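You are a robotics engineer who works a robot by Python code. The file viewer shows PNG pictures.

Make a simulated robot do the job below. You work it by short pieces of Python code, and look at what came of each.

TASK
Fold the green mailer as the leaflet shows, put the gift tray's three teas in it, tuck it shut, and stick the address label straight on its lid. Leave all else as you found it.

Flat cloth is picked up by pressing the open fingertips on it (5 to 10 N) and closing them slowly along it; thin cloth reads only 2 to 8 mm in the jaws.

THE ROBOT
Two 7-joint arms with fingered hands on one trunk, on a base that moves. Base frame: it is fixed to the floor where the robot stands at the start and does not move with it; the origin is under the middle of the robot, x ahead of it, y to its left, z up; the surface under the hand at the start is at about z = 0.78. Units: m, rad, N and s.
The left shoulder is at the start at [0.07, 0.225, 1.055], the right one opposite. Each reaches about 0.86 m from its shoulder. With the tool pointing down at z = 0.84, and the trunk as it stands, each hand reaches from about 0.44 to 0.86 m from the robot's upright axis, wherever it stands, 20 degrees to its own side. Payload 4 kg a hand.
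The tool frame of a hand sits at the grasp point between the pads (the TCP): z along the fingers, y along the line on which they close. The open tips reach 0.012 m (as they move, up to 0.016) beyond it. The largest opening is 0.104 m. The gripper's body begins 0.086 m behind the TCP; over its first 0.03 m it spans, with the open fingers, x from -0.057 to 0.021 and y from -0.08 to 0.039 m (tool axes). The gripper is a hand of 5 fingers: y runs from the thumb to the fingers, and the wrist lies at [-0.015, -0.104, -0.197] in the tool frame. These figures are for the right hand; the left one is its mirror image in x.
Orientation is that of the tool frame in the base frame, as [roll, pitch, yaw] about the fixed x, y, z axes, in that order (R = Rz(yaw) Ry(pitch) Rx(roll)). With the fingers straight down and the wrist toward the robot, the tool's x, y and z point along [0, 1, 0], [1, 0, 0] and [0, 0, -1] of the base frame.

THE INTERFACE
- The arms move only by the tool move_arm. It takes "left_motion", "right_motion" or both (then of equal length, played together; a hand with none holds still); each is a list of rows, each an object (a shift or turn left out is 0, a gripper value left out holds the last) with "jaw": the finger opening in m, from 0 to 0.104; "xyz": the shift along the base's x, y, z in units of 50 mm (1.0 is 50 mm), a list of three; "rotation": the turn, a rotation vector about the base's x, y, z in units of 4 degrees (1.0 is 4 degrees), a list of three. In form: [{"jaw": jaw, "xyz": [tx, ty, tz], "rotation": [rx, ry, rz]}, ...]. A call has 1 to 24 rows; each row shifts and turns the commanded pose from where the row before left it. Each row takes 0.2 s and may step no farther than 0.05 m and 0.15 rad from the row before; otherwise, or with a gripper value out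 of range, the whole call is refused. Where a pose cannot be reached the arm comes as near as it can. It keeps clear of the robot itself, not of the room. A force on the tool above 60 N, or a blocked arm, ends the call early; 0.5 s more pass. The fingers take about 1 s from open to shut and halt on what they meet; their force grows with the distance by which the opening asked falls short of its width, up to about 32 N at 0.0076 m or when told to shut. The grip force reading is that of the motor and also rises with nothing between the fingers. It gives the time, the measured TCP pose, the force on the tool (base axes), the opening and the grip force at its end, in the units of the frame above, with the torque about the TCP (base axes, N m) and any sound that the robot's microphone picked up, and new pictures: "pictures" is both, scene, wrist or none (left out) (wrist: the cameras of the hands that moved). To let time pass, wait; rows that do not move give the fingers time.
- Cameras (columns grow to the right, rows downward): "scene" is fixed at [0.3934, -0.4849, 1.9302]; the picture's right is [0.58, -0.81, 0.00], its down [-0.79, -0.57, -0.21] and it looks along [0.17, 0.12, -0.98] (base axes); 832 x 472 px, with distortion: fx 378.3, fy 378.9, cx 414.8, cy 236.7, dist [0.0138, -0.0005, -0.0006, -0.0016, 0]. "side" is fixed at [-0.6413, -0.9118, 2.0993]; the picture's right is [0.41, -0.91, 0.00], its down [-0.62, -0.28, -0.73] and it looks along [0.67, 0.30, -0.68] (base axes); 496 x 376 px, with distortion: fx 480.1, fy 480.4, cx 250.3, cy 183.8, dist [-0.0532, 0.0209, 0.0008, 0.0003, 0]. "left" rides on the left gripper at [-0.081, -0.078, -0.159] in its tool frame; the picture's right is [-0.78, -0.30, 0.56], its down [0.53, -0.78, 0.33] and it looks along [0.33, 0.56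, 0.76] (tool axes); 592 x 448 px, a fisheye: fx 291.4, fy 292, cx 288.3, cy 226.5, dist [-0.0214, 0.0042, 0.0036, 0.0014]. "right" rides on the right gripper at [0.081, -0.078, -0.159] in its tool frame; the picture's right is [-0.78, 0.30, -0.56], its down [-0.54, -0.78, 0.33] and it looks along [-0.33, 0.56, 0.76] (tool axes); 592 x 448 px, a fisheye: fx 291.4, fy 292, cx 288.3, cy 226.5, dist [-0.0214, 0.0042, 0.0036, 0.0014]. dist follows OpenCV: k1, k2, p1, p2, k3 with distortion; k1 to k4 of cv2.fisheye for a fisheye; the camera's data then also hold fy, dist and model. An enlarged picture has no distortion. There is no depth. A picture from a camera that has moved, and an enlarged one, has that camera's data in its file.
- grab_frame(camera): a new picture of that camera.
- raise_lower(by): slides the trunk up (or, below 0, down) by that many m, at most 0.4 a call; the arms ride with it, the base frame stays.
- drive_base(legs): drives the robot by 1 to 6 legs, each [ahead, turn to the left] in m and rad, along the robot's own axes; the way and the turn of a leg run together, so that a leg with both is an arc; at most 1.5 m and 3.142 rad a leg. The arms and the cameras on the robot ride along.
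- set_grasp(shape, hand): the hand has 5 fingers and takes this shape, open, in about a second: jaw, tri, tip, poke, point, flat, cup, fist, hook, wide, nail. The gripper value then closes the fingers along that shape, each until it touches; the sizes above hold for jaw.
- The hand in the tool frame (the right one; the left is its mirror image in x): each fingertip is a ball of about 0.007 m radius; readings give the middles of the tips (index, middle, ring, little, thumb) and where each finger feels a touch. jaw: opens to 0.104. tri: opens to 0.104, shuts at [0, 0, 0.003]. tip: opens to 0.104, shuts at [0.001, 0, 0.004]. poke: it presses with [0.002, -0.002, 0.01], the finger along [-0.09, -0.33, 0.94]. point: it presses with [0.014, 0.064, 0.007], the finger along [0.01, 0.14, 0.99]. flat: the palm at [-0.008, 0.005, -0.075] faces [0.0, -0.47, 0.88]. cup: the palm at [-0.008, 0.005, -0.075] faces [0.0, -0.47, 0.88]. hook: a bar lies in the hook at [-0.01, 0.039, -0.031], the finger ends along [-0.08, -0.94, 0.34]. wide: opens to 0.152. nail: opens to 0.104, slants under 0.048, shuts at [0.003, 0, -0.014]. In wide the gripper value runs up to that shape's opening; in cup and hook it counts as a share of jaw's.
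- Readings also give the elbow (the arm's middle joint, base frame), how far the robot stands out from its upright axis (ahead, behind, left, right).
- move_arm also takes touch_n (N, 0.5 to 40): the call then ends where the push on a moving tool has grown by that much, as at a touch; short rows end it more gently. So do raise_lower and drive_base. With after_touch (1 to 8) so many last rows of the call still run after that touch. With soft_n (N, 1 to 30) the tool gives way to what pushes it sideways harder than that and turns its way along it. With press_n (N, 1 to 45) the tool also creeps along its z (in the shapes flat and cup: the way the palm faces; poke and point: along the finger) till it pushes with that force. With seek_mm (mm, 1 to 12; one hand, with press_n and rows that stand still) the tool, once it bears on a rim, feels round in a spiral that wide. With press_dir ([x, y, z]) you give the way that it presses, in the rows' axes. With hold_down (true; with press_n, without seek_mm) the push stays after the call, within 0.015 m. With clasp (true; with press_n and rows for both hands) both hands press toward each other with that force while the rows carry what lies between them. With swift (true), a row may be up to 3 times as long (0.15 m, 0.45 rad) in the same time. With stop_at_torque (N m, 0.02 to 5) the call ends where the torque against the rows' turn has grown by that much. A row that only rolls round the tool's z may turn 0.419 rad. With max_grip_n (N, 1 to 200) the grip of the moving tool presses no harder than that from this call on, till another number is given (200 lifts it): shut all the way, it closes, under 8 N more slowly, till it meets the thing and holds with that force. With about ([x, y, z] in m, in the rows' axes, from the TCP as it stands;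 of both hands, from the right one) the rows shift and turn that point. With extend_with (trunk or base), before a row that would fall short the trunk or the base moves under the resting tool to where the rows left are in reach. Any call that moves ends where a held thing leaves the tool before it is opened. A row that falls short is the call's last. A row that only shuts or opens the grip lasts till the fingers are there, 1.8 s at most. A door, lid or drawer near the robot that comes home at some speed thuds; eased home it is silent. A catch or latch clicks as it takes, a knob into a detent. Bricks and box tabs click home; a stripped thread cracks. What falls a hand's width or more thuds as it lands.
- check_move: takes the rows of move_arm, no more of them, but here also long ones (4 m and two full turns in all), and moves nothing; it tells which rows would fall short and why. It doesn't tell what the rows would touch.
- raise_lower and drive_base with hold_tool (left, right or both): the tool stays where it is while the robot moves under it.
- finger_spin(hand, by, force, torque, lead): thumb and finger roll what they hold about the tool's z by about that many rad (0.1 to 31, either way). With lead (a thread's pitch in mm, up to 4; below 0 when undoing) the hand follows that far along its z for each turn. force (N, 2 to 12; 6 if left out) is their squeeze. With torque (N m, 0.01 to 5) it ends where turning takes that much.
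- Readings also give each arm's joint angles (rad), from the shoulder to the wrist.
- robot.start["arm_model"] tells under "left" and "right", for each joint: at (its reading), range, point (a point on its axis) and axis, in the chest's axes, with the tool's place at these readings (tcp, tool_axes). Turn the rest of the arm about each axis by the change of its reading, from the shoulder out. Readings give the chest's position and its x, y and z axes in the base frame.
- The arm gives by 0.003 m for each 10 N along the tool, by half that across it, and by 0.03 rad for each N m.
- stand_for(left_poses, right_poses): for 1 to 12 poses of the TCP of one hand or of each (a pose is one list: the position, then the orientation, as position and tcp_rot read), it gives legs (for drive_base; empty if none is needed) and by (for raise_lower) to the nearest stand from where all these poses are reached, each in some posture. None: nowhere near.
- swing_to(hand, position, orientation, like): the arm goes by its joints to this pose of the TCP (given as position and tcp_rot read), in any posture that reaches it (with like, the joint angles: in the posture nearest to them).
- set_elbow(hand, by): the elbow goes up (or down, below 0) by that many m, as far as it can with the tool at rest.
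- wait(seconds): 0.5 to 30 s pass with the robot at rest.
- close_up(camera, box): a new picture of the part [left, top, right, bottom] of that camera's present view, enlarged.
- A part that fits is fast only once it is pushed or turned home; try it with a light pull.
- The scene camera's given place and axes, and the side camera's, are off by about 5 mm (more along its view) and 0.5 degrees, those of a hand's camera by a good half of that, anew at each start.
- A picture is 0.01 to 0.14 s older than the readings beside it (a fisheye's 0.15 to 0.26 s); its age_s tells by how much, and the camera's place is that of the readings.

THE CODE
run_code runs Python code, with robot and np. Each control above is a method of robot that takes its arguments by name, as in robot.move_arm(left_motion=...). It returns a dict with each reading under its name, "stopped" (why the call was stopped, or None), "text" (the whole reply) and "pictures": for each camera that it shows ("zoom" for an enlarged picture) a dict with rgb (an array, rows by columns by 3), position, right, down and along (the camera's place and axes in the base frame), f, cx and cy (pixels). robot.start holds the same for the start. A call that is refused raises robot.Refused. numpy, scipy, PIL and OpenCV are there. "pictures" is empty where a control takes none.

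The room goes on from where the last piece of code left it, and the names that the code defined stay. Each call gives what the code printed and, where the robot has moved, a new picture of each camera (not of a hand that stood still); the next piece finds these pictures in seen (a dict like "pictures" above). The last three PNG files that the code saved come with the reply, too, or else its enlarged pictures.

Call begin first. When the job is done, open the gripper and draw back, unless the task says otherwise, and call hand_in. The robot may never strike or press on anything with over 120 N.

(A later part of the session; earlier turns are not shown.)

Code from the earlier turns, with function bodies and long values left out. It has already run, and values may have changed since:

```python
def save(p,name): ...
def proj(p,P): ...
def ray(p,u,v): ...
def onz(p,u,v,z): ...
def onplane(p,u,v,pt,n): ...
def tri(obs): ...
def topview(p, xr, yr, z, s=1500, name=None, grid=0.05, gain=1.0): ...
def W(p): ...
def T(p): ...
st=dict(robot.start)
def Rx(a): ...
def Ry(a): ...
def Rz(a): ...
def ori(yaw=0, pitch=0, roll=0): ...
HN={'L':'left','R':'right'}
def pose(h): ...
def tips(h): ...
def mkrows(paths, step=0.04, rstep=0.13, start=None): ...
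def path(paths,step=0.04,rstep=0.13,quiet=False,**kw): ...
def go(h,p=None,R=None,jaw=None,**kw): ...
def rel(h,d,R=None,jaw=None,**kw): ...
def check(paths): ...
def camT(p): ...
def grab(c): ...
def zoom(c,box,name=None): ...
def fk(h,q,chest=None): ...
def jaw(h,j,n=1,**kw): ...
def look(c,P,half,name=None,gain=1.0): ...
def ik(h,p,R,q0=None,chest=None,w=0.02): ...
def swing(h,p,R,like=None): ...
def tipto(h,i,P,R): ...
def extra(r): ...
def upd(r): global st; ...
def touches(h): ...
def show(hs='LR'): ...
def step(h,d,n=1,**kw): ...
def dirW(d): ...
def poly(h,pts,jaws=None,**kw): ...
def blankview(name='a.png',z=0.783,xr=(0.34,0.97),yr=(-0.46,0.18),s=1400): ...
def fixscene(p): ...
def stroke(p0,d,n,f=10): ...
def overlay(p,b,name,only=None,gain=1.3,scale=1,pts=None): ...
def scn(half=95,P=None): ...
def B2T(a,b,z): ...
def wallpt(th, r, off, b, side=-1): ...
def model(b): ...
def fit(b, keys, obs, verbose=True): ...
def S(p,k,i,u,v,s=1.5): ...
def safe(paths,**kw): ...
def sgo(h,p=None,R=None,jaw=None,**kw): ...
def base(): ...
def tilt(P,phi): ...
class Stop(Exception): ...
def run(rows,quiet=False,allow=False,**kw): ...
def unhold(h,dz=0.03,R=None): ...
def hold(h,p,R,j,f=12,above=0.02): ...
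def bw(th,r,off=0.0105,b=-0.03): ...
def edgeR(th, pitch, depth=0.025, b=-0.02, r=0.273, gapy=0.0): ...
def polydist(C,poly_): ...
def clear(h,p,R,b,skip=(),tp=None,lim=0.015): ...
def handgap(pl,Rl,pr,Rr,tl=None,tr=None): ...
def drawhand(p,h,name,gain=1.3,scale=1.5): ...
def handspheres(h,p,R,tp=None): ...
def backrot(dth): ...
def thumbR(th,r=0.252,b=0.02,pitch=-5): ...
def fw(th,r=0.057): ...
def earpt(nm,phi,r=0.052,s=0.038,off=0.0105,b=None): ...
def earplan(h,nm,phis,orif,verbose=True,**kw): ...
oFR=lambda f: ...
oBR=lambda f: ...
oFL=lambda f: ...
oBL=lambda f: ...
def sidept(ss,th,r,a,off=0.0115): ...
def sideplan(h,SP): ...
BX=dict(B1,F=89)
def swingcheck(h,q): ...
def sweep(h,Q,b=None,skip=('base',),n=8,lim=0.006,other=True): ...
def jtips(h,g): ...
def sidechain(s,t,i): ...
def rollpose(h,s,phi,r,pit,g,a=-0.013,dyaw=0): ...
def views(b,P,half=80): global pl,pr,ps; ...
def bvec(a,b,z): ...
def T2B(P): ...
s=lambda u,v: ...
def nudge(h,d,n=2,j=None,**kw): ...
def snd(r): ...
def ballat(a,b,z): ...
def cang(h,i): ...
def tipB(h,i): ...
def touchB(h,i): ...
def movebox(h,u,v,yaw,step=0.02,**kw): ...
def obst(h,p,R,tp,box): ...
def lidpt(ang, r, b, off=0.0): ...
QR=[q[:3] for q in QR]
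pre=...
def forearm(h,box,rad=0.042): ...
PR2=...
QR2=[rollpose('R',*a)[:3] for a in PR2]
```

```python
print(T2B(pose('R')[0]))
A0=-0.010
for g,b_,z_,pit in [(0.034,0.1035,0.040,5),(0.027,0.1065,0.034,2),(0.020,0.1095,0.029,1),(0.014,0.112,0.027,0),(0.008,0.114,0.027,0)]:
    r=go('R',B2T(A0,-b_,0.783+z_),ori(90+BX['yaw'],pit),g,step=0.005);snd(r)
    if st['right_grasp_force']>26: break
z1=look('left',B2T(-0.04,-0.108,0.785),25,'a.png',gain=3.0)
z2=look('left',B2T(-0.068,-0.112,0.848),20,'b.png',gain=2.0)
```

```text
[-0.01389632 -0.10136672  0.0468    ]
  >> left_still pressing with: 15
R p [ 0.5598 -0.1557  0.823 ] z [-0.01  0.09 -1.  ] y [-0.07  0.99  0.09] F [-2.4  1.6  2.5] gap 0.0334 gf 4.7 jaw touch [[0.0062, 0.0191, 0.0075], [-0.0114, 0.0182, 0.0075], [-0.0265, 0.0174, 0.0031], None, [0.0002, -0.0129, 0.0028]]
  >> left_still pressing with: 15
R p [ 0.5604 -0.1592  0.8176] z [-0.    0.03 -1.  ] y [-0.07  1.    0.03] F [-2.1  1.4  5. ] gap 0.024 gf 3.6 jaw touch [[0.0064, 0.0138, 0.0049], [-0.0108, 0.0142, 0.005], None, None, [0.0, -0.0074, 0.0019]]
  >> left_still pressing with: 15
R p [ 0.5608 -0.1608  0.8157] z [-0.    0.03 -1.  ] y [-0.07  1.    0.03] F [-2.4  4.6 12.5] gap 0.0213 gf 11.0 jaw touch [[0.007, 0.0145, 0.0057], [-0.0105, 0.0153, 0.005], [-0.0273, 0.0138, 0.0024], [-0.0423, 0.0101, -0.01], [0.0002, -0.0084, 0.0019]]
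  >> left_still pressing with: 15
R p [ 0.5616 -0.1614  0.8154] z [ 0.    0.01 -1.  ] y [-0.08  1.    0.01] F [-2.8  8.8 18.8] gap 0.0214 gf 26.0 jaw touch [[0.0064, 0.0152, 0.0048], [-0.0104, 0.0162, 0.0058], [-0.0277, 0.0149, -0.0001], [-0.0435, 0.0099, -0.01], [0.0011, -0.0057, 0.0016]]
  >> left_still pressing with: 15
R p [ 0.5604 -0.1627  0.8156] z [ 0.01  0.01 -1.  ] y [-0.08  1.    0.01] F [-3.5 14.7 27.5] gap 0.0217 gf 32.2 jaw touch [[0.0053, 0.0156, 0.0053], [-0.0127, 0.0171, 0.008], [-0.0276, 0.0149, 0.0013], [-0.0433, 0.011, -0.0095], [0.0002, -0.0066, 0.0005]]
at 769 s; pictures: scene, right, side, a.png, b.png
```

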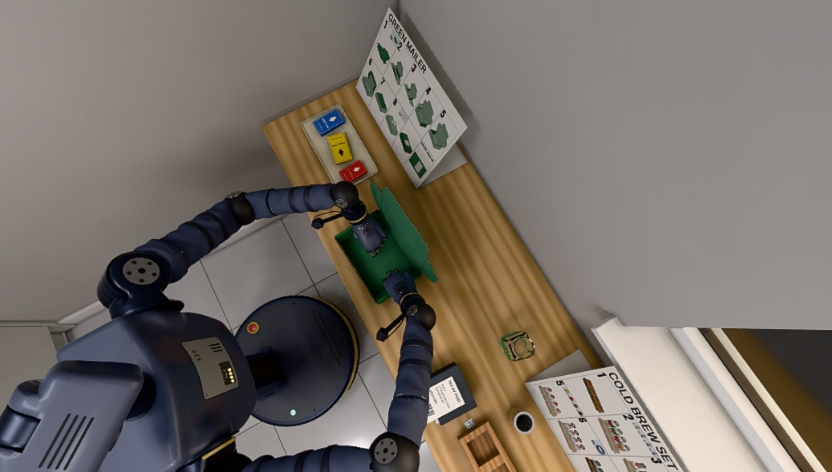

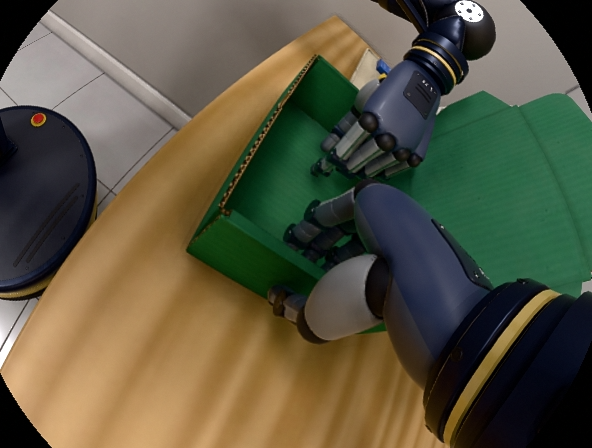

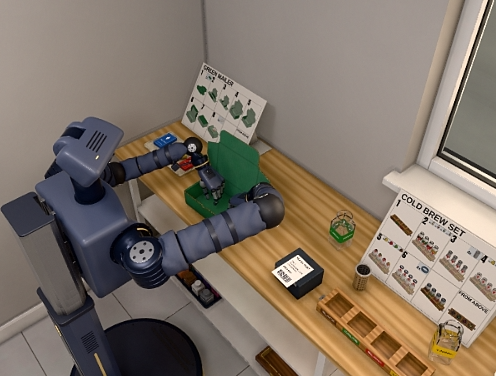

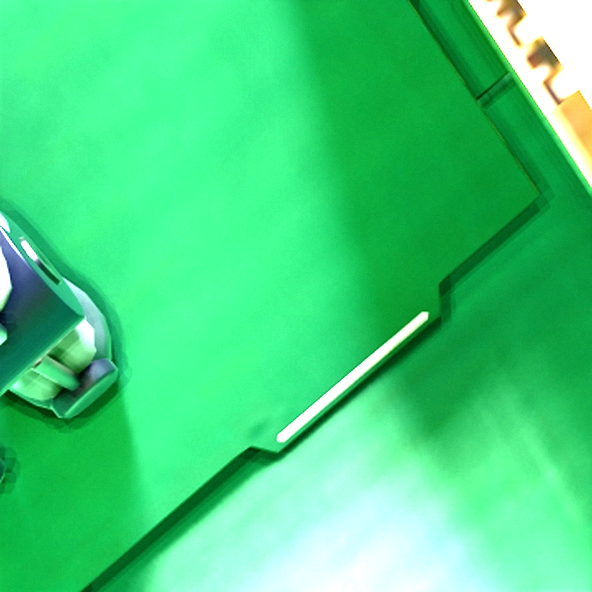

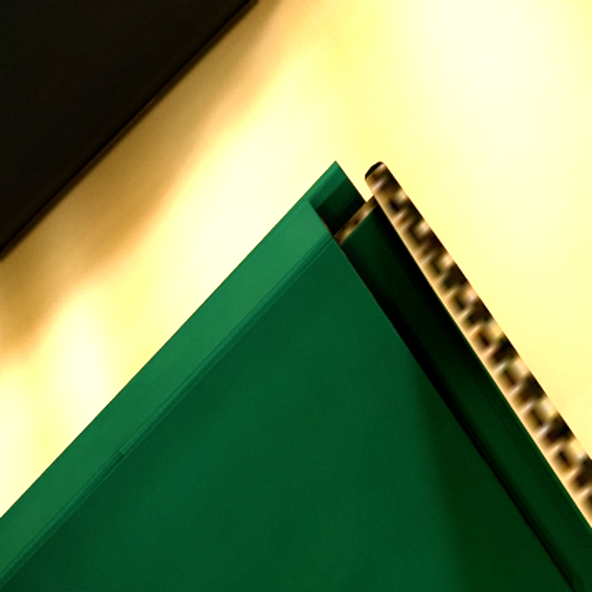

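```python
nudge('R',bvec(0,0.003,0.008),2,quiet=True)
nudge('R',bvec(0,0.001,0.002),3,j=0.028)
print(T2B(pose('R')[0]))
z2=look('left',B2T(-0.068,-0.112,0.848),20,'c.png',gain=2.0)
for g,db,dz in [(0.023,-0.001,0.0),(0.019,-0.002,0.001),(0.015,-0.002,0.001),(0.011,-0.002,0.0005)]:
    r=nudge('R',bvec(0,db,dz),3,j=g)
    if st['right_grasp_force']>26: break
z1=look('left',B2T(-0.04,-0.108,0.785),25,'a.png',gain=3.0)
z2=look('left',B2T(-0.068,-0.112,0.848),20,'b.png',gain=2.0)
```

```text
>> left_still pressing with: 15
  >> left_still pressing with: 15
R p [ 0.5623 -0.1681  0.8126] z [ 0.   -0.01 -1.  ] y [-0.07  1.   -0.01] F [-1.   5.8  5.9] gap 0.0307 gf 0.1 jaw touch [[0.0041, 0.0203, 0.0056], [-0.0118, 0.0197, 0.0054], [-0.0277, 0.0191, 0.002], [-0.0436, 0.0148, -0.0095], None]
[-0.00895881 -0.11489525  0.0296    ]
  >> left_still pressing with: 15
R p [ 0.5612 -0.1683  0.8142] z [ 0.   -0.01 -1.  ] y [-0.07  1.   -0.01] F [1.3 6.5 5.7] gap 0.0264 gf 12.8 jaw touch [[0.0049, 0.0191, 0.0052], [-0.0121, 0.0189, 0.005], [-0.0275, 0.0178, 0.0024], None, [-0.0014, -0.0041, 0.0003]]
  >> left_still pressing with: 15
R p [ 0.5612 -0.1704  0.8129] z [ 0.   -0.01 -1.  ] y [-0.07  1.   -0.01] F [1.  7.5 3.5] gap 0.0231 gf 19.3 jaw touch [[0.0057, 0.0162, 0.0049], [-0.0115, 0.0171, 0.0043], [-0.0279, 0.0161, 0.0002], [-0.0425, 0.0127, -0.0107], [0.0006, -0.0023, -0.0009]]
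  >> left_still pressing with: 15
R p [ 0.5614 -0.1741  0.812 ] z [-0.   -0.02 -1.  ] y [-0.07  1.   -0.02] F [-0.9  3.   0.8] gap 0.0166 gf 15.5 jaw touch [[0.0058, 0.0125, 0.0024], [-0.0108, 0.0124, 0.0024], [-0.027, 0.0121, 0.0], [-0.0423, 0.0124, -0.0121], [-0.0002, 0.002, -0.0012]]
  >> left_still pressing with: 15
R p [ 0.5612 -0.1742  0.8123] z [-0.   -0.02 -1.  ] y [-0.07  1.   -0.02] F [ 0.8  5.3 -0.5] gap 0.0152 gf 22.4 jaw touch [[0.0069, 0.0113, 0.0038], [-0.0107, 0.012, 0.0033], [-0.0268, 0.0111, -0.0001], [-0.0419, 0.0107, -0.012], [0.0013, 0.0021, -0.0002]]
at 776 s; pictures: scene, right, side, c.png, a.png, b.png
```

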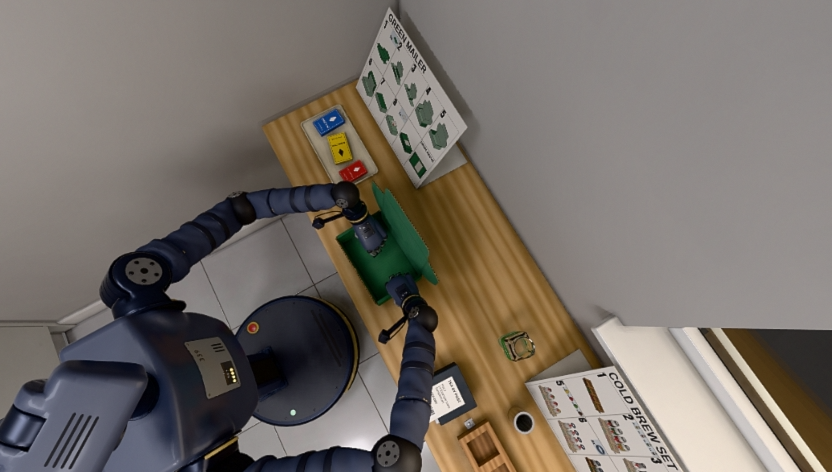

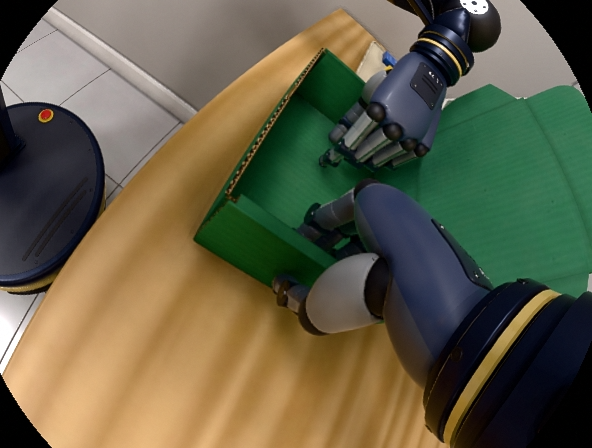

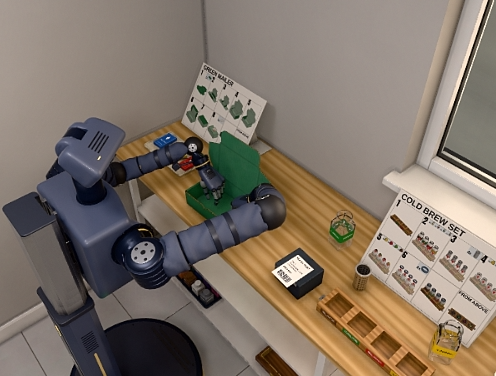

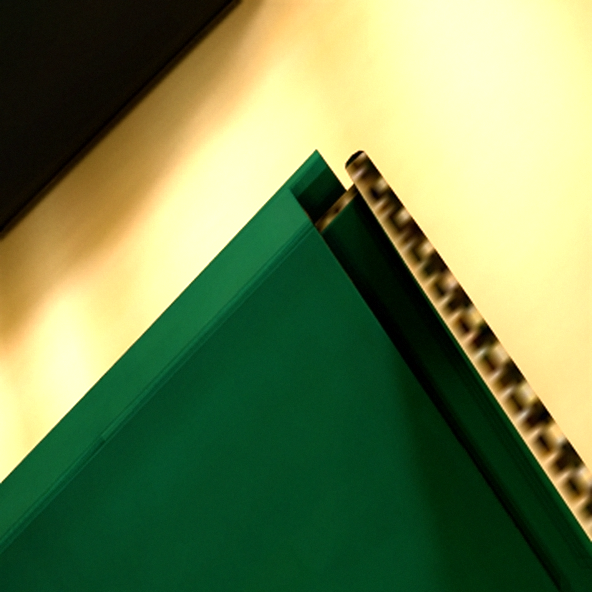

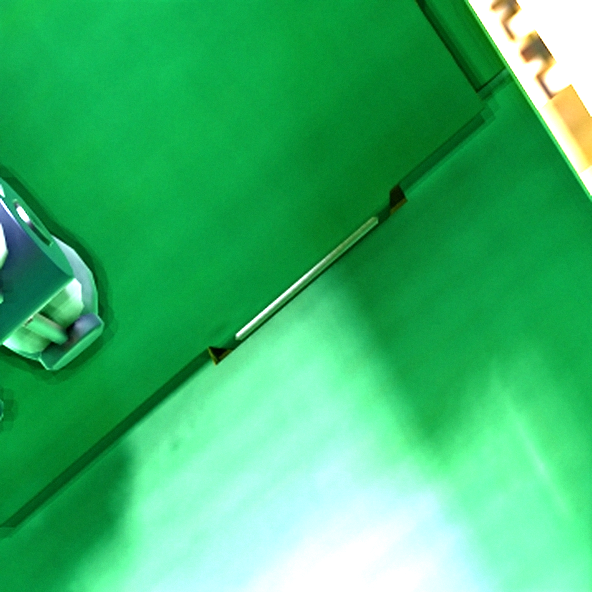

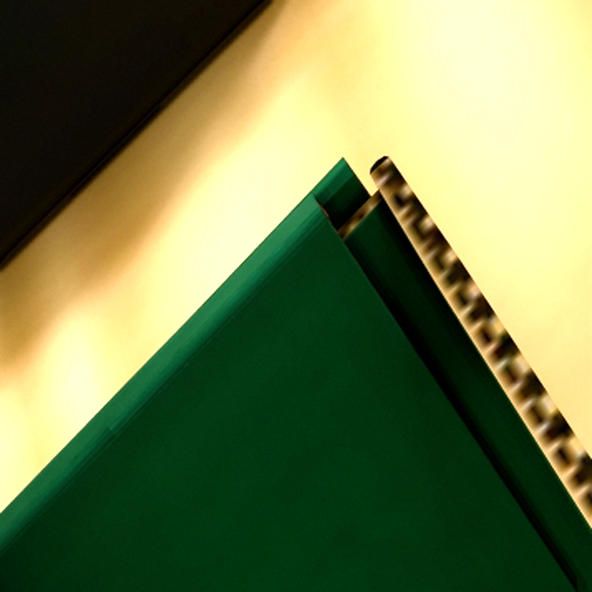

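```python
nudge('R',bvec(0,0.004,0),2)
nudge('R',bvec(0,0.002,0),3,j=0.0,max_grip_n=14)
for k in range(3):
    r=nudge('R',bvec(0,0,-0.002),2)
z1=look('left',B2T(-0.04,-0.108,0.785),25,'a.png',gain=3.0)
```

```text
>> left_still pressing with: 15
R p [ 0.5606 -0.1741  0.8126] z [-0.   -0.02 -1.  ] y [-0.07  1.   -0.02] F [0.5 0.  1.6] gap 0.0143 gf 16.7 jaw touch [[0.0062, 0.0103, 0.0041], [-0.0107, 0.0101, 0.0032], [-0.0266, 0.0098, -0.0012], None, [0.0001, 0.0014, -0.0003]]
  >> left_still pressing with: 15
R p [ 0.5617 -0.1725  0.8127] z [-0.   -0.02 -1.  ] y [-0.07  1.   -0.02] F [-0.3 -3.1  4.5] gap 0.0129 gf 14.2 jaw touch [[0.0053, 0.0104, 0.0038], [-0.0114, 0.0101, 0.0032], [-0.0271, 0.0098, 0.0004], None, [0.0018, 0.0001, 0.0011]]
  >> left_still pressing with: 15
R p [ 0.5616 -0.1723  0.8124] z [-0.   -0.02 -1.  ] y [-0.07  1.   -0.02] F [-1.6 -3.4  5.4] gap 0.0132 gf 13.5 jaw touch [[0.0056, 0.0105, 0.0039], [-0.011, 0.0091, 0.0025], [-0.027, 0.0101, 0.0], None, [0.0008, 0.0006, 0.002]]
  >> left_still pressing with: 15
R p [ 0.5623 -0.1721  0.8116] z [-0.   -0.02 -1.  ] y [-0.07  1.   -0.02] F [-2.  -3.9  7.3] gap 0.0133 gf 13.4 jaw touch [[0.0061, 0.0099, 0.0037], [-0.0107, 0.0085, 0.0031], [-0.0267, 0.0096, -0.0007], None, [0.0013, 0.0, 0.0013]]
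  >> left_still pressing with: 15 | heard: click, click
R p [ 0.561  -0.1724  0.8113] z [ 0.   -0.01 -1.  ] y [-0.07  1.   -0.01] F [-1.2 -4.8 10.1] gap 0.013 gf 14.2 jaw touch [[0.0058, 0.009, 0.003], [-0.011, 0.0087, 0.0014], None, None, [-0.0001, -0.0004, 0.0019]]
SOUND ['heard: click, click']
at 780 s; pictures: scene, side, a.png
```

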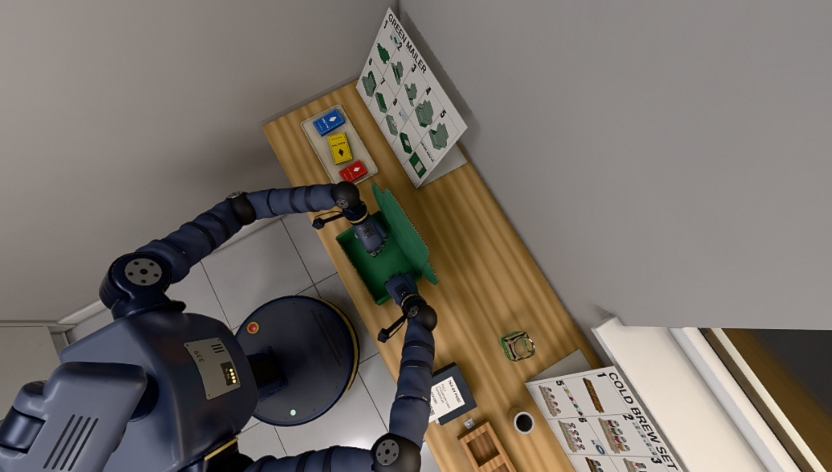

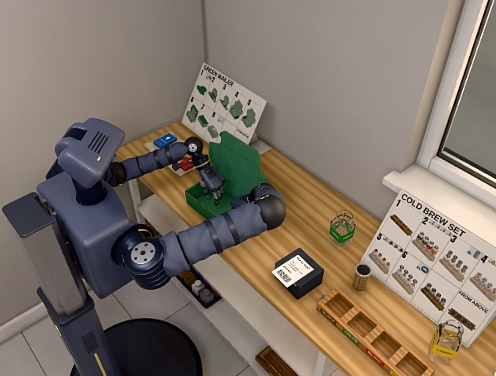

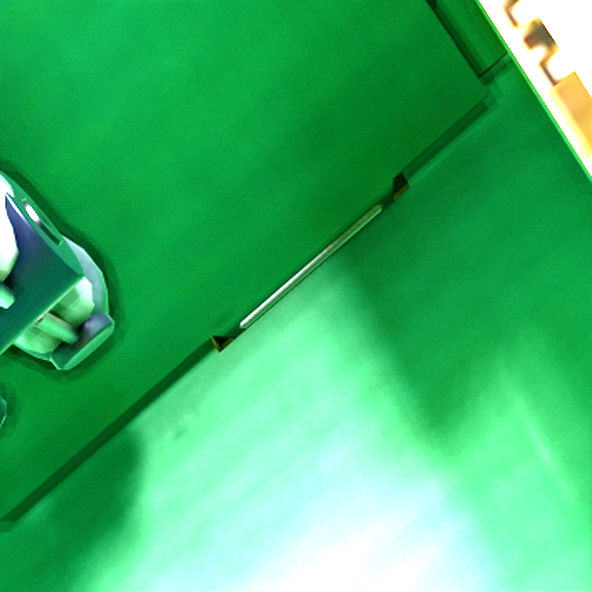

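```python
nudge('R',bvec(0,-0.002,0.004),2,quiet=True)
r=jaw('R',0.032,max_grip_n=200);snd(r)
r=rel('R',[0,0.004,0.09],quiet=True);snd(r)
BX.update(sR=90,tR=90,iR=90,F=89,B=89,lid=-8)
safe({'R':[(np.array([0.48,-0.27,0.95]),ori(65,10,0))]})
unhold('L',0.16)
safe({'L':[(np.array([0.56,0.24,0.95]),ori(-30,0,0))]})
print(st['left_joint angles'],st['right_joint angles'])
ps=scn(95,[BX['u']+0.02,BX['v']-0.0,0.8]); overlay(ps,BX,'a.png',scale=1.5)
pl=grab('left');pr=grab('right');overlay(pr,BX,'b.png',scale=1.5)
```

```text
>> left_still pressing with: 15 | heard: click, click
SOUND ['heard: click, click']
  >> left_still pressing with: 15 | heard: click, click, click, click
R p [ 0.5617 -0.1726  0.8084] z [-0.   -0.02 -1.  ] y [-0.07  1.   -0.02] F [0.3 0.9 0.5] gap 0.0324 gf 0.0 jaw touch None
SOUND ['heard: click, click, click, click']
  >> left_still pressing with: 15
  >> left_still pressing with: 15
R p [ 0.4814 -0.2683  0.9504] z [ 0.07  0.16 -0.98] y [0.41 0.89 0.17] F [0.1 1.2 0.8] gap 0.0333 gf 0.2 jaw touch None
L p [0.5567 0.2398 0.9518] z [-0.  0. -1.] y [ 0.87 -0.5  -0.  ] F [0.1 0.5 0.7] gap 0.0298 gf 0.1 tip touch None
[0.552, 0.998, -0.143, 1.778, 1.281, -1.468, -0.218] [2.32, 0.916, -2.557, 2.176, -1.016, 0.255, 2.695]
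at 788 s; pictures: scene, right, left, side, a.png, b.png
```

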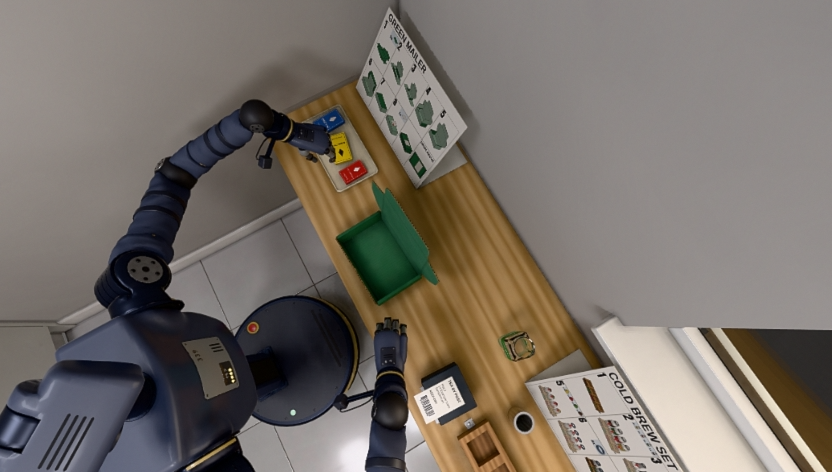

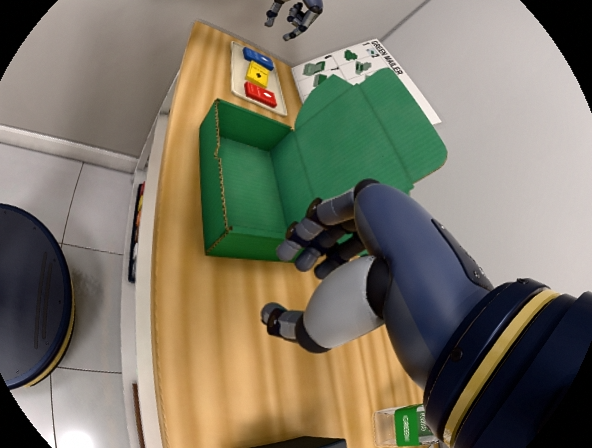

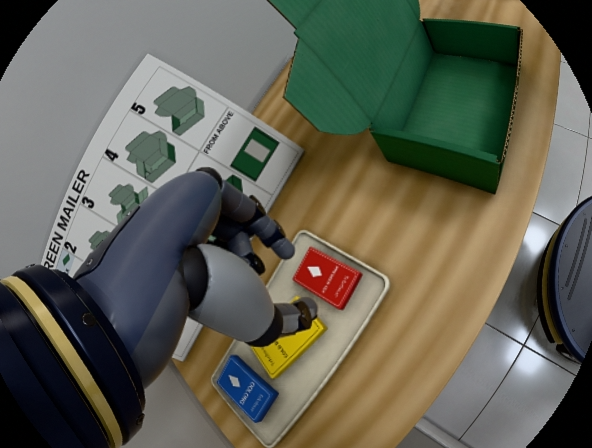

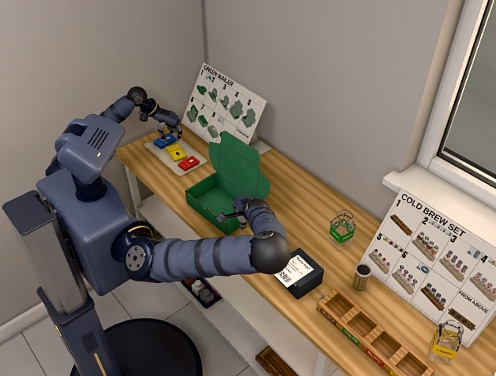

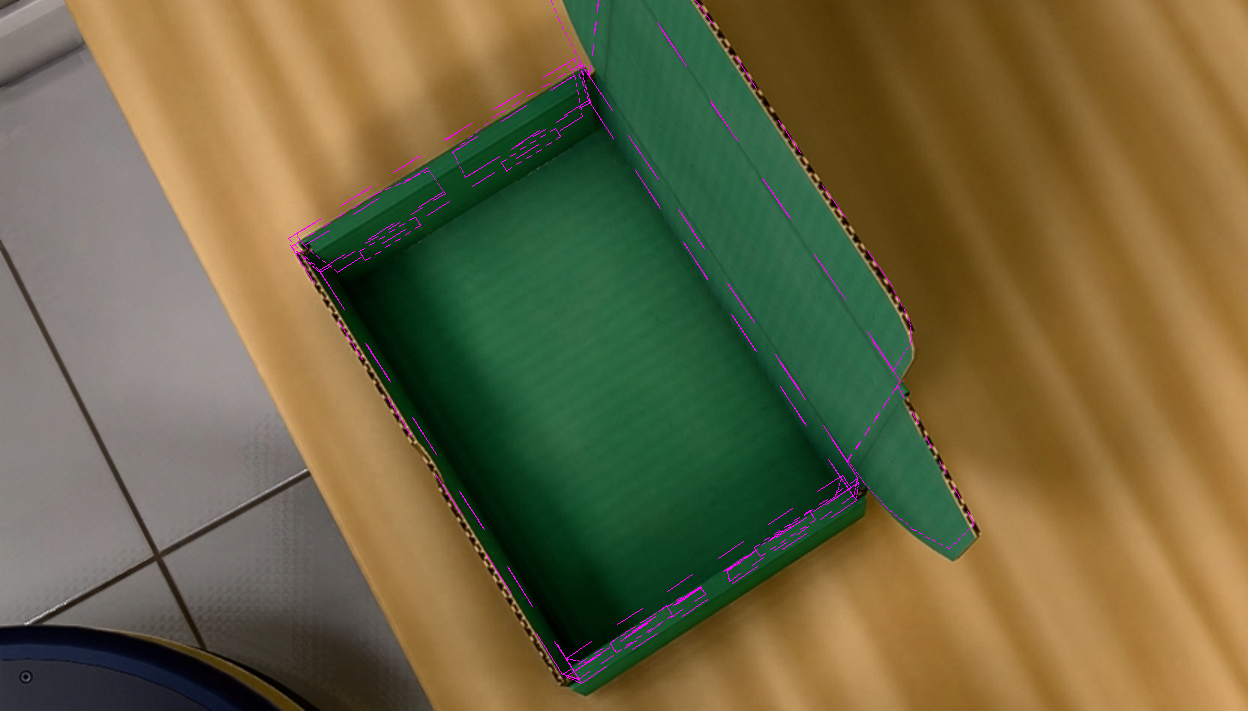

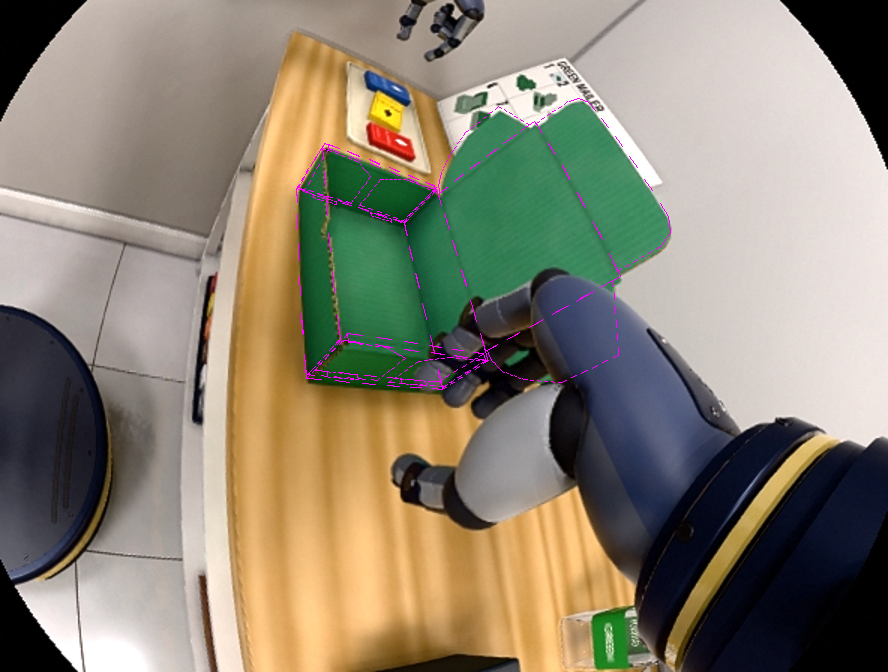

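```python
obs=[S(ps,'F',1,298,254),S(ps,'F',2,566,684),S(ps,'B',2,864,491),S(ps,'sL',2,300,243),S(ps,'sL',1,583,70),S(ps,'sR',3,586,693),S(ps,'sR',0,864,516),S(ps,'fR',5,978,534),S(ps,'fR',4,953,559),S(ps,'lid',2,903,392),S(ps,'tuck',(4,3),790,140)]
BX.update(fit(BX,['u','v','yaw','F','B','lid','tuck'],obs))
z1=look('left',B2T(0.0,-0.108,0.785),50,'a.png',gain=3.0)
z1=look('right',B2T(0.0,0.108,0.785),45,'b.png',gain=3.0)
sgo('R',[0.42,-0.36,0.95],ori(50,10,0));print(st['right_joint angles'],T(st['right_elbow']))
r=upd(robot.set_elbow(hand='right',by=-0.3));extra(r);show('R');print(st['right_joint angles'],T(st['right_elbow']))
```

```text
{'u': 0.5638, 'v': -0.0577, 'yaw': 3.7, 'F': 88.5, 'B': 89.4, 'lid': -8.2, 'tuck': -0.3} res [-0.1  0.6  0.3  0.  -0.1  0.1  0.2  0.8  0.2 -1.8 -0.2  0.2  0.8  1.
  0.5  0.3  0.3  0.1  0.4  2.4  0.3 -0.3 -1.7 -0.1 -0.1 -1.4 -0.   0.5
 -1.7 -0.1 -0. ]
R p [ 0.4198 -0.3603  0.9532] z [ 0.11  0.13 -0.98] y [0.63 0.75 0.17] F [ 0.4 -0.   0.7] gap 0.0333 gf 0.0 jaw touch None
[0.086, 0.831, 0.211, 2.431, -1.794, 1.485, 3.005] [ 0.1488504  -0.61214646  0.9286    ]
  >> right hand out of reach, approached as far as the arm can: row 1
R p [ 0.4198 -0.3603  0.9532] z [ 0.11  0.13 -0.98] y [0.63 0.75 0.17] F [-0.4  0.4  0.6] gap 0.0333 gf 0.0 jaw touch None
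[0.262, 0.33, 0.356, 2.431, -1.988, 2.011, 2.834] [ 0.20738685 -0.47881584  0.848     ]
at 793 s; pictures: scene, right, side, a.png, b.png
```

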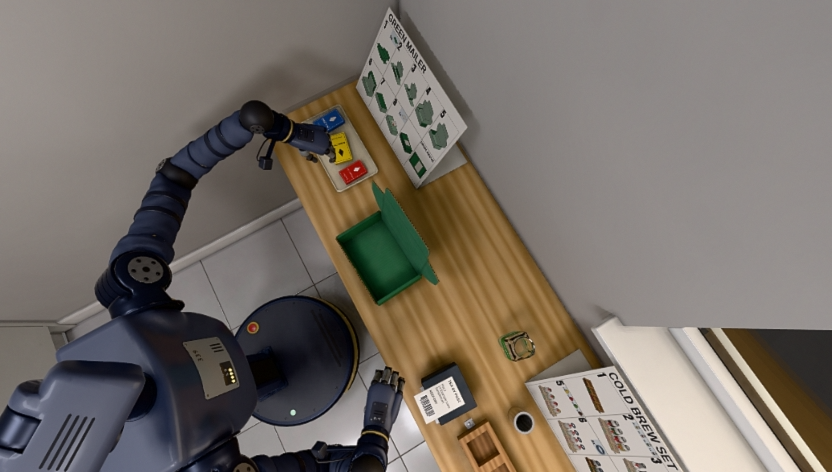

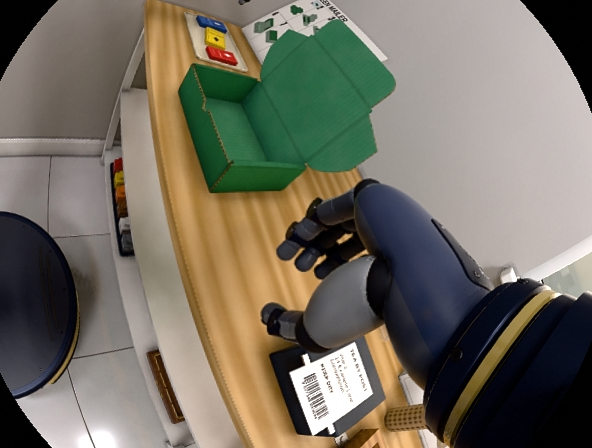

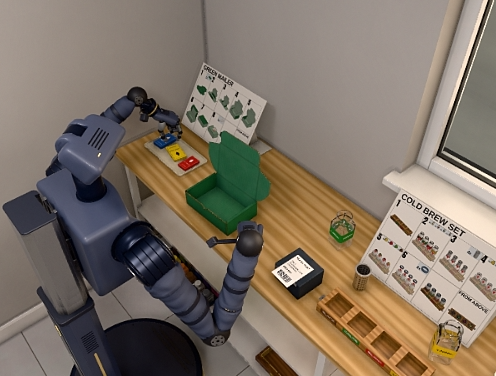

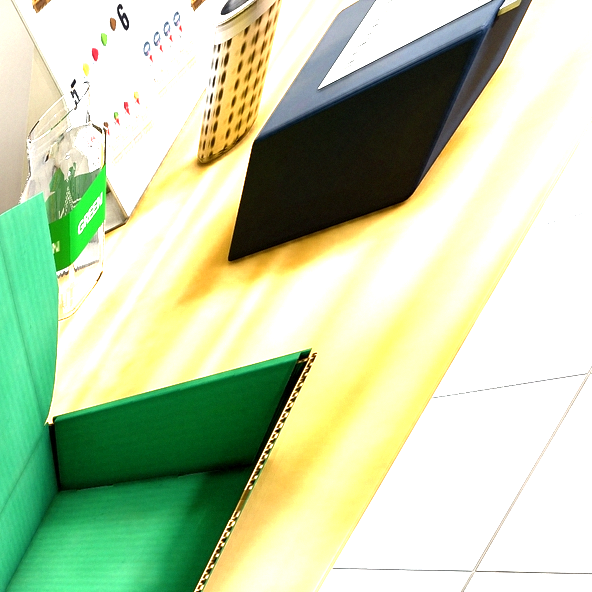

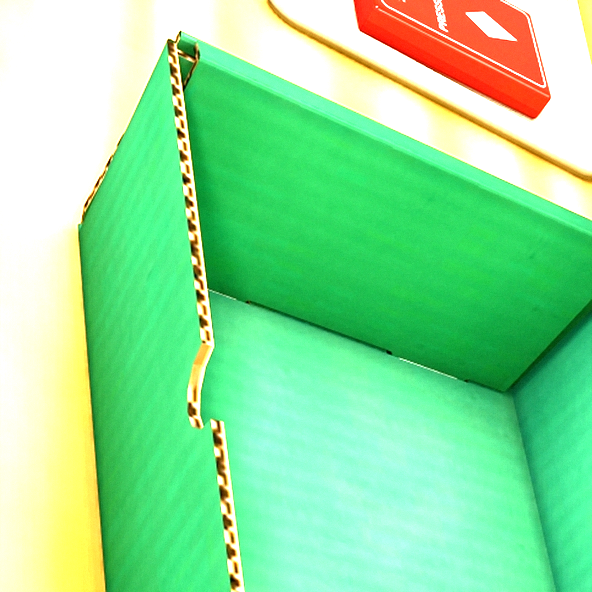

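```python
r=upd(robot.set_elbow(hand='right',by=0.05));extra(r)
sgo('R',[0.46,-0.46,1.08],ori(35,40,0));print(st['right_joint angles'],T(st['right_elbow']))
p,R=pose('R');q=np.array(st['right_joint angles']);q0=q.copy();q0[4]+=np.pi;q0[5]*=-1;q0[6]-=np.pi
qn,e1,e2,pts=ik('R',p,R,q0);print(np.round(qn,2),e1,e2);swingcheck('R',qn)
```

```text
R p [ 0.4577 -0.4616  1.0808] z [ 0.53  0.37 -0.76] y [0.63 0.44 0.64] F [ 0.6 -0.7 -0.1] gap 0.0333 gf 0.1 jaw touch None
[0.143, 0.613, 0.773, 2.299, -1.609, 1.47, 2.876] [ 0.16203411 -0.56517381  0.8887    ]
[ 0.04  0.69  0.78  2.3   1.58 -1.35 -0.26] 4.327890869022725e-05 0.00022819483621905887
[[ 0.46 -0.46  1.08  0.16 -0.57  0.89]
 [ 0.43 -0.42  1.21  0.16 -0.57  0.89]
 [ 0.39 -0.46  1.32  0.15 -0.57  0.89]
 [ 0.42 -0.56  1.35  0.15 -0.58  0.89]
 [ 0.48 -0.6   1.29  0.14 -0.58  0.89]
 [ 0.52 -0.55  1.18  0.14 -0.58  0.9 ]
 [ 0.46 -0.46  1.08  0.13 -0.59  0.9 ]]
at 796 s; pictures: scene, right, side
```

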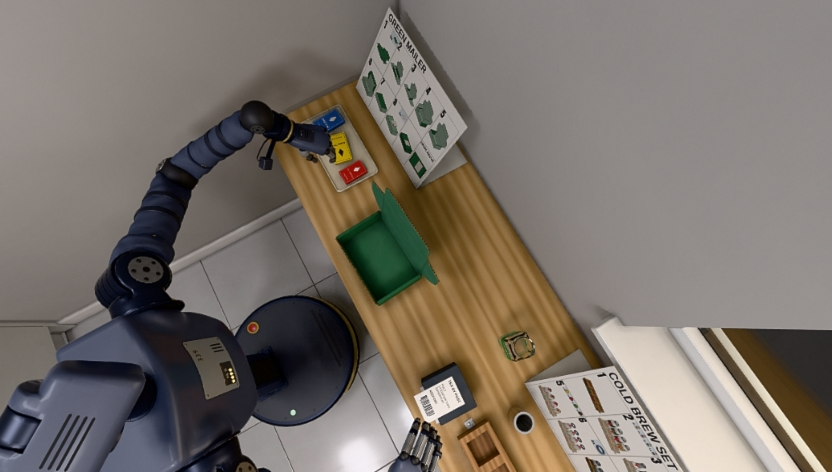

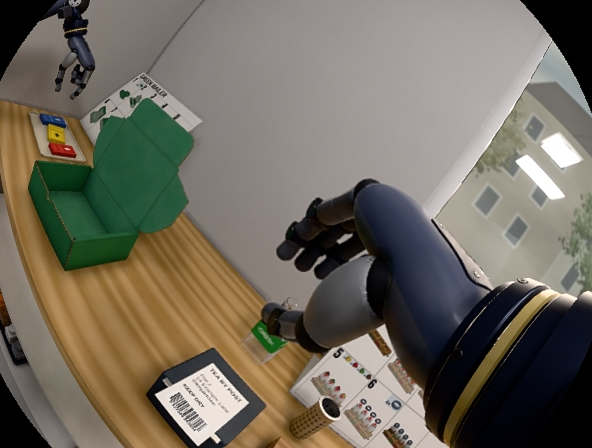

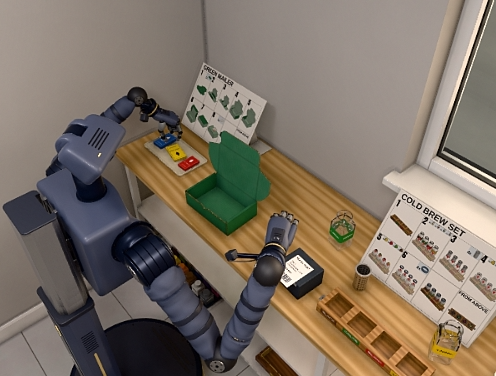

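```python
def jpath(h,q1,n=5):
    q0=np.array(st[HN[h]+'_joint angles']);return [fk(h,q0+(q1-q0)*s)[:2] for s in np.linspace(0,1,n+1)[1:]]
q=np.array(st['right_joint angles']);q1=q.copy();q1[5]=0.45;q1[3]=2.0
Q=jpath('R',q1);print([np.round(a[0],2) for a in Q])
safe({'R':Q});q=np.array(st['right_joint angles']);print(q)
p,R=pose('R');q0=q.copy();q0[4]+=np.pi;q0[5]*=-1;q0[6]-=np.pi
qn,e1,e2,pts=ik('R',p,R,q0);print(np.round(qn,2),e1,e2);swingcheck('R',qn)
swing('R',p,R,like=qn);print(st['right_joint angles'])
```

```text
[array([ 0.49, -0.48,  1.12]), array([ 0.51, -0.51,  1.15]), array([ 0.53, -0.54,  1.18]), array([ 0.53, -0.59,  1.21]), array([ 0.54, -0.64,  1.23])]
R p [ 0.5372 -0.6341  1.2254] z [0.97 0.24 0.  ] y [ 0.08 -0.32  0.94] F [ 0.7 -0.5 -0.5] gap 0.0333 gf 0.0 jaw touch None
[ 0.483  0.33   0.904  2.004 -1.796  0.876  2.78 ]
[ 0.48  0.34  0.9   2.    1.34 -0.87 -0.35] 2.368847465400795e-06 1.3091441103084562e-05
[[ 0.54 -0.63  1.22  0.26 -0.48  0.88]
 [ 0.48 -0.65  1.3   0.26 -0.49  0.88]
 [ 0.42 -0.7   1.32  0.26 -0.49  0.88]
 [ 0.42 -0.76  1.31  0.26 -0.49  0.88]
 [ 0.47 -0.78  1.26  0.26 -0.49  0.88]
 [ 0.52 -0.73  1.23  0.26 -0.49  0.88]
 [ 0.54 -0.63  1.23  0.26 -0.49  0.88]]
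R p [ 0.5374 -0.6339  1.2257] z [0.97 0.24 0.  ] y [ 0.08 -0.32  0.94] F [0.1 0.4 0.6] gap 0.0333 gf 0.0 jaw touch None
[0.176, 2.143, -0.771, 2.004, 1.986, 1.293, 0.393]
at 804 s; pictures: scene, right, side
```

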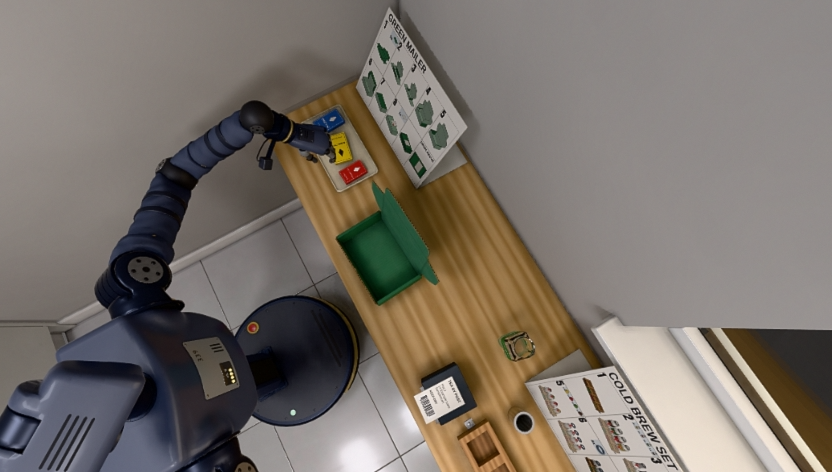

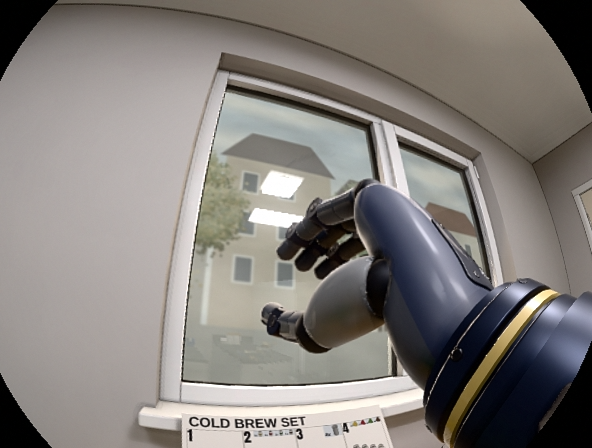

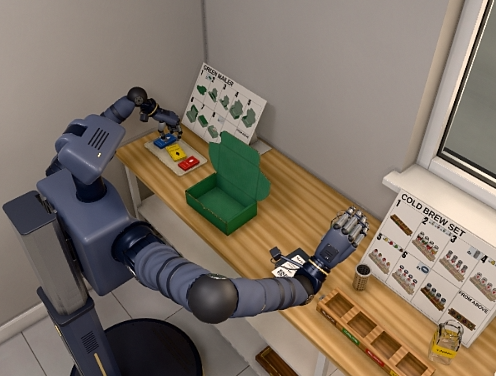

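```python
r=upd(robot.set_elbow(hand='right',by=-0.25));extra(r);print(st['right_joint angles'],T(st['right_elbow']))
sgo('R',[0.52,-0.50,1.05],ori(25,45,0));print(st['right_joint angles'],T(st['right_elbow']))
```

```text
[2.274, 1.955, -2.136, 2.002, 1.621, 0.429, 0.134] [ 0.03349745 -0.67994932  1.0671    ]
R p [ 0.5192 -0.4996  1.0519] z [ 0.64  0.3  -0.71] y [0.64 0.3  0.71] F [0.6 0.7 0.7] gap 0.0333 gf 0.1 jaw touch None
[1.143, 1.874, -1.332, 2.189, 0.672, 0.115, 0.885] [ 0.03944562 -0.68820943  1.1815    ]
at 810 s; pictures: scene, right, side
```

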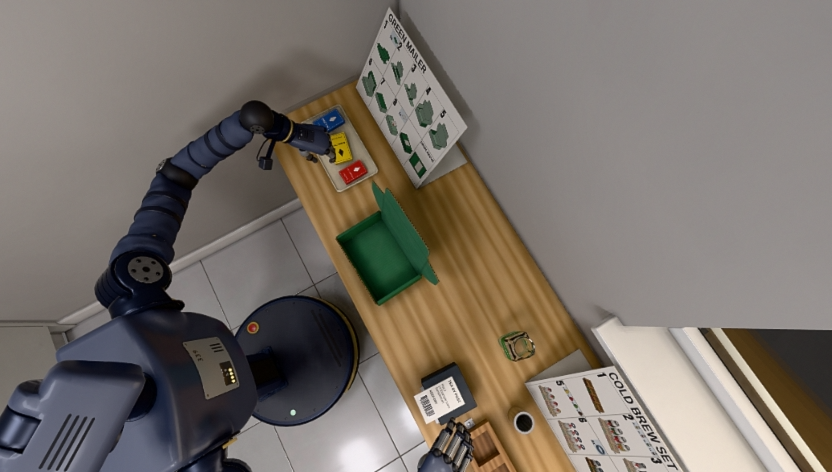

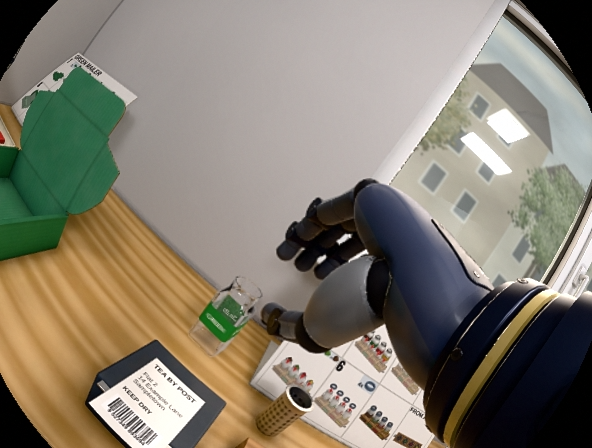

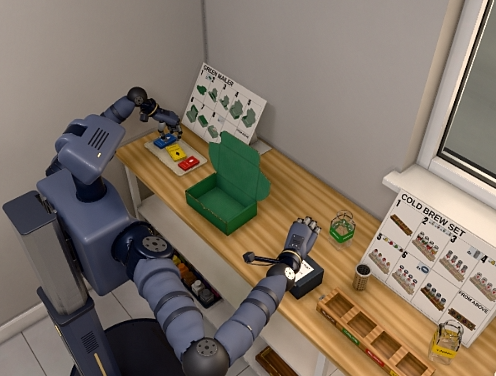

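```python
q=np.array(st['right_joint angles']);p0,_=pose('R');best=[]
for tgt,R in [([0.52,-0.45,1.02],ori(25,20,0)),([0.55,-0.40,1.02],ori(25,30,0)),([0.5,-0.45,1.0],ori(40,10,0)),([0.58,-0.45,1.02],ori(20,35,0))]:
    for q0 in [(0.8,1.1,-0.8,1.9,1.0,-0.7,0.2),(0.6,0.9,-0.5,1.9,1.2,-1.0,0.0),(1.1,1.2,-1.1,1.9,0.8,-0.4,0.5)]:
        qn,e1,e2,pts=ik('R',np.array(tgt),R,np.array(q0))
        P=np.array([fk('R',q+(qn-q)*s)[0] for s in np.linspace(0,1,15)]);L=p0+(np.array(tgt)-p0)*np.linspace(0,1,15)[:,None]
        print(tgt,np.round(qn,2),round(e1,4),'dev',round(np.linalg.norm(P-L,axis=1).max(),3),'minz',round(P[:,2].min(),3))
        best.append((np.linalg.norm(P-L,axis=1).max(),P[:,2].min(),tgt,R,qn))
```

```text
[0.52, -0.45, 1.02] [ 0.86  1.65 -0.8   2.23  1.39 -0.62  0.31] 0.0 dev 0.028 minz 1.02
[0.52, -0.45, 1.02] [ 0.15  1.04  0.27  2.23  1.24 -1.23  0.12] 0.0001 dev 0.084 minz 1.02
[0.52, -0.45, 1.02] [ 1.14  1.64 -1.06  2.23  1.38 -0.64  0.31] 0.0 dev 0.028 minz 1.02
[0.55, -0.4, 1.02] [ 0.75  1.5  -0.75  2.27  0.92 -0.54  0.67] 0.0001 dev 0.015 minz 1.02
[0.55, -0.4, 1.02] [ 0.21  0.99  0.07  2.27  1.02 -1.01  0.23] 0.0001 dev 0.075 minz 1.02
[0.55, -0.4, 1.02] [ 1.09  1.52 -1.1   2.27  0.91 -0.52  0.71] 0.0 dev 0.013 minz 1.02
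[0.5, -0.45, 1.0] [ 0.85  1.57 -0.75  2.11  1.76 -0.85 -0.19] 0.0 dev 0.052 minz 1.0
[0.5, -0.45, 1.0] [ 0.23  1.2   0.12  2.11  1.54 -1.25 -0.15] 0.0 dev 0.069 minz 1.0
[0.5, -0.45, 1.0] [ 1.15  1.57 -1.04  2.11  1.76 -0.85 -0.19] 0.0 dev 0.053 minz 1.0
[0.58, -0.45, 1.02] [ 0.74  1.56 -0.82  2.16  0.75 -0.37  0.83] 0.0001 dev 0.007 minz 1.02
[0.58, -0.45, 1.02] [ 0.14  0.9   0.19  2.16  1.01 -0.94  0.1 ] 0.0 dev 0.096 minz 1.02
[0.58, -0.45, 1.02] [ 1.05  1.56 -1.13  2.16  0.74 -0.37  0.84] 0.0 dev 0.006 minz 1.02
at 810 s; pictures: none, as the robot has not moved
```

```python
d,mz,tgt,R,qn=best[4]
swing('R',np.array(tgt),R,like=qn);print(st['right_joint angles'],T(st['right_elbow']))
if st['right_joint angles'][1]>1.3:
    r=upd(robot.set_elbow(hand='right',by=-0.15));extra(r);print(st['right_joint angles'],T(st['right_elbow']))
```

```text
R p [ 0.5496 -0.4008  1.0204] z [ 0.45  0.21 -0.87] y [0.78 0.37 0.5 ] F [ 0.2 -0.8 -0.5] gap 0.0333 gf 0.1 jaw touch None
[0.23, 1.319, -0.117, 2.269, 1.018, -0.712, 0.463] [ 0.14928256 -0.68311281  1.0611    ]
[0.251, 0.75, 0.173, 2.269, 0.997, -1.22, 0.075] [ 0.18674676 -0.59237868  0.9157    ]
at 814 s; pictures: scene, right, side
```

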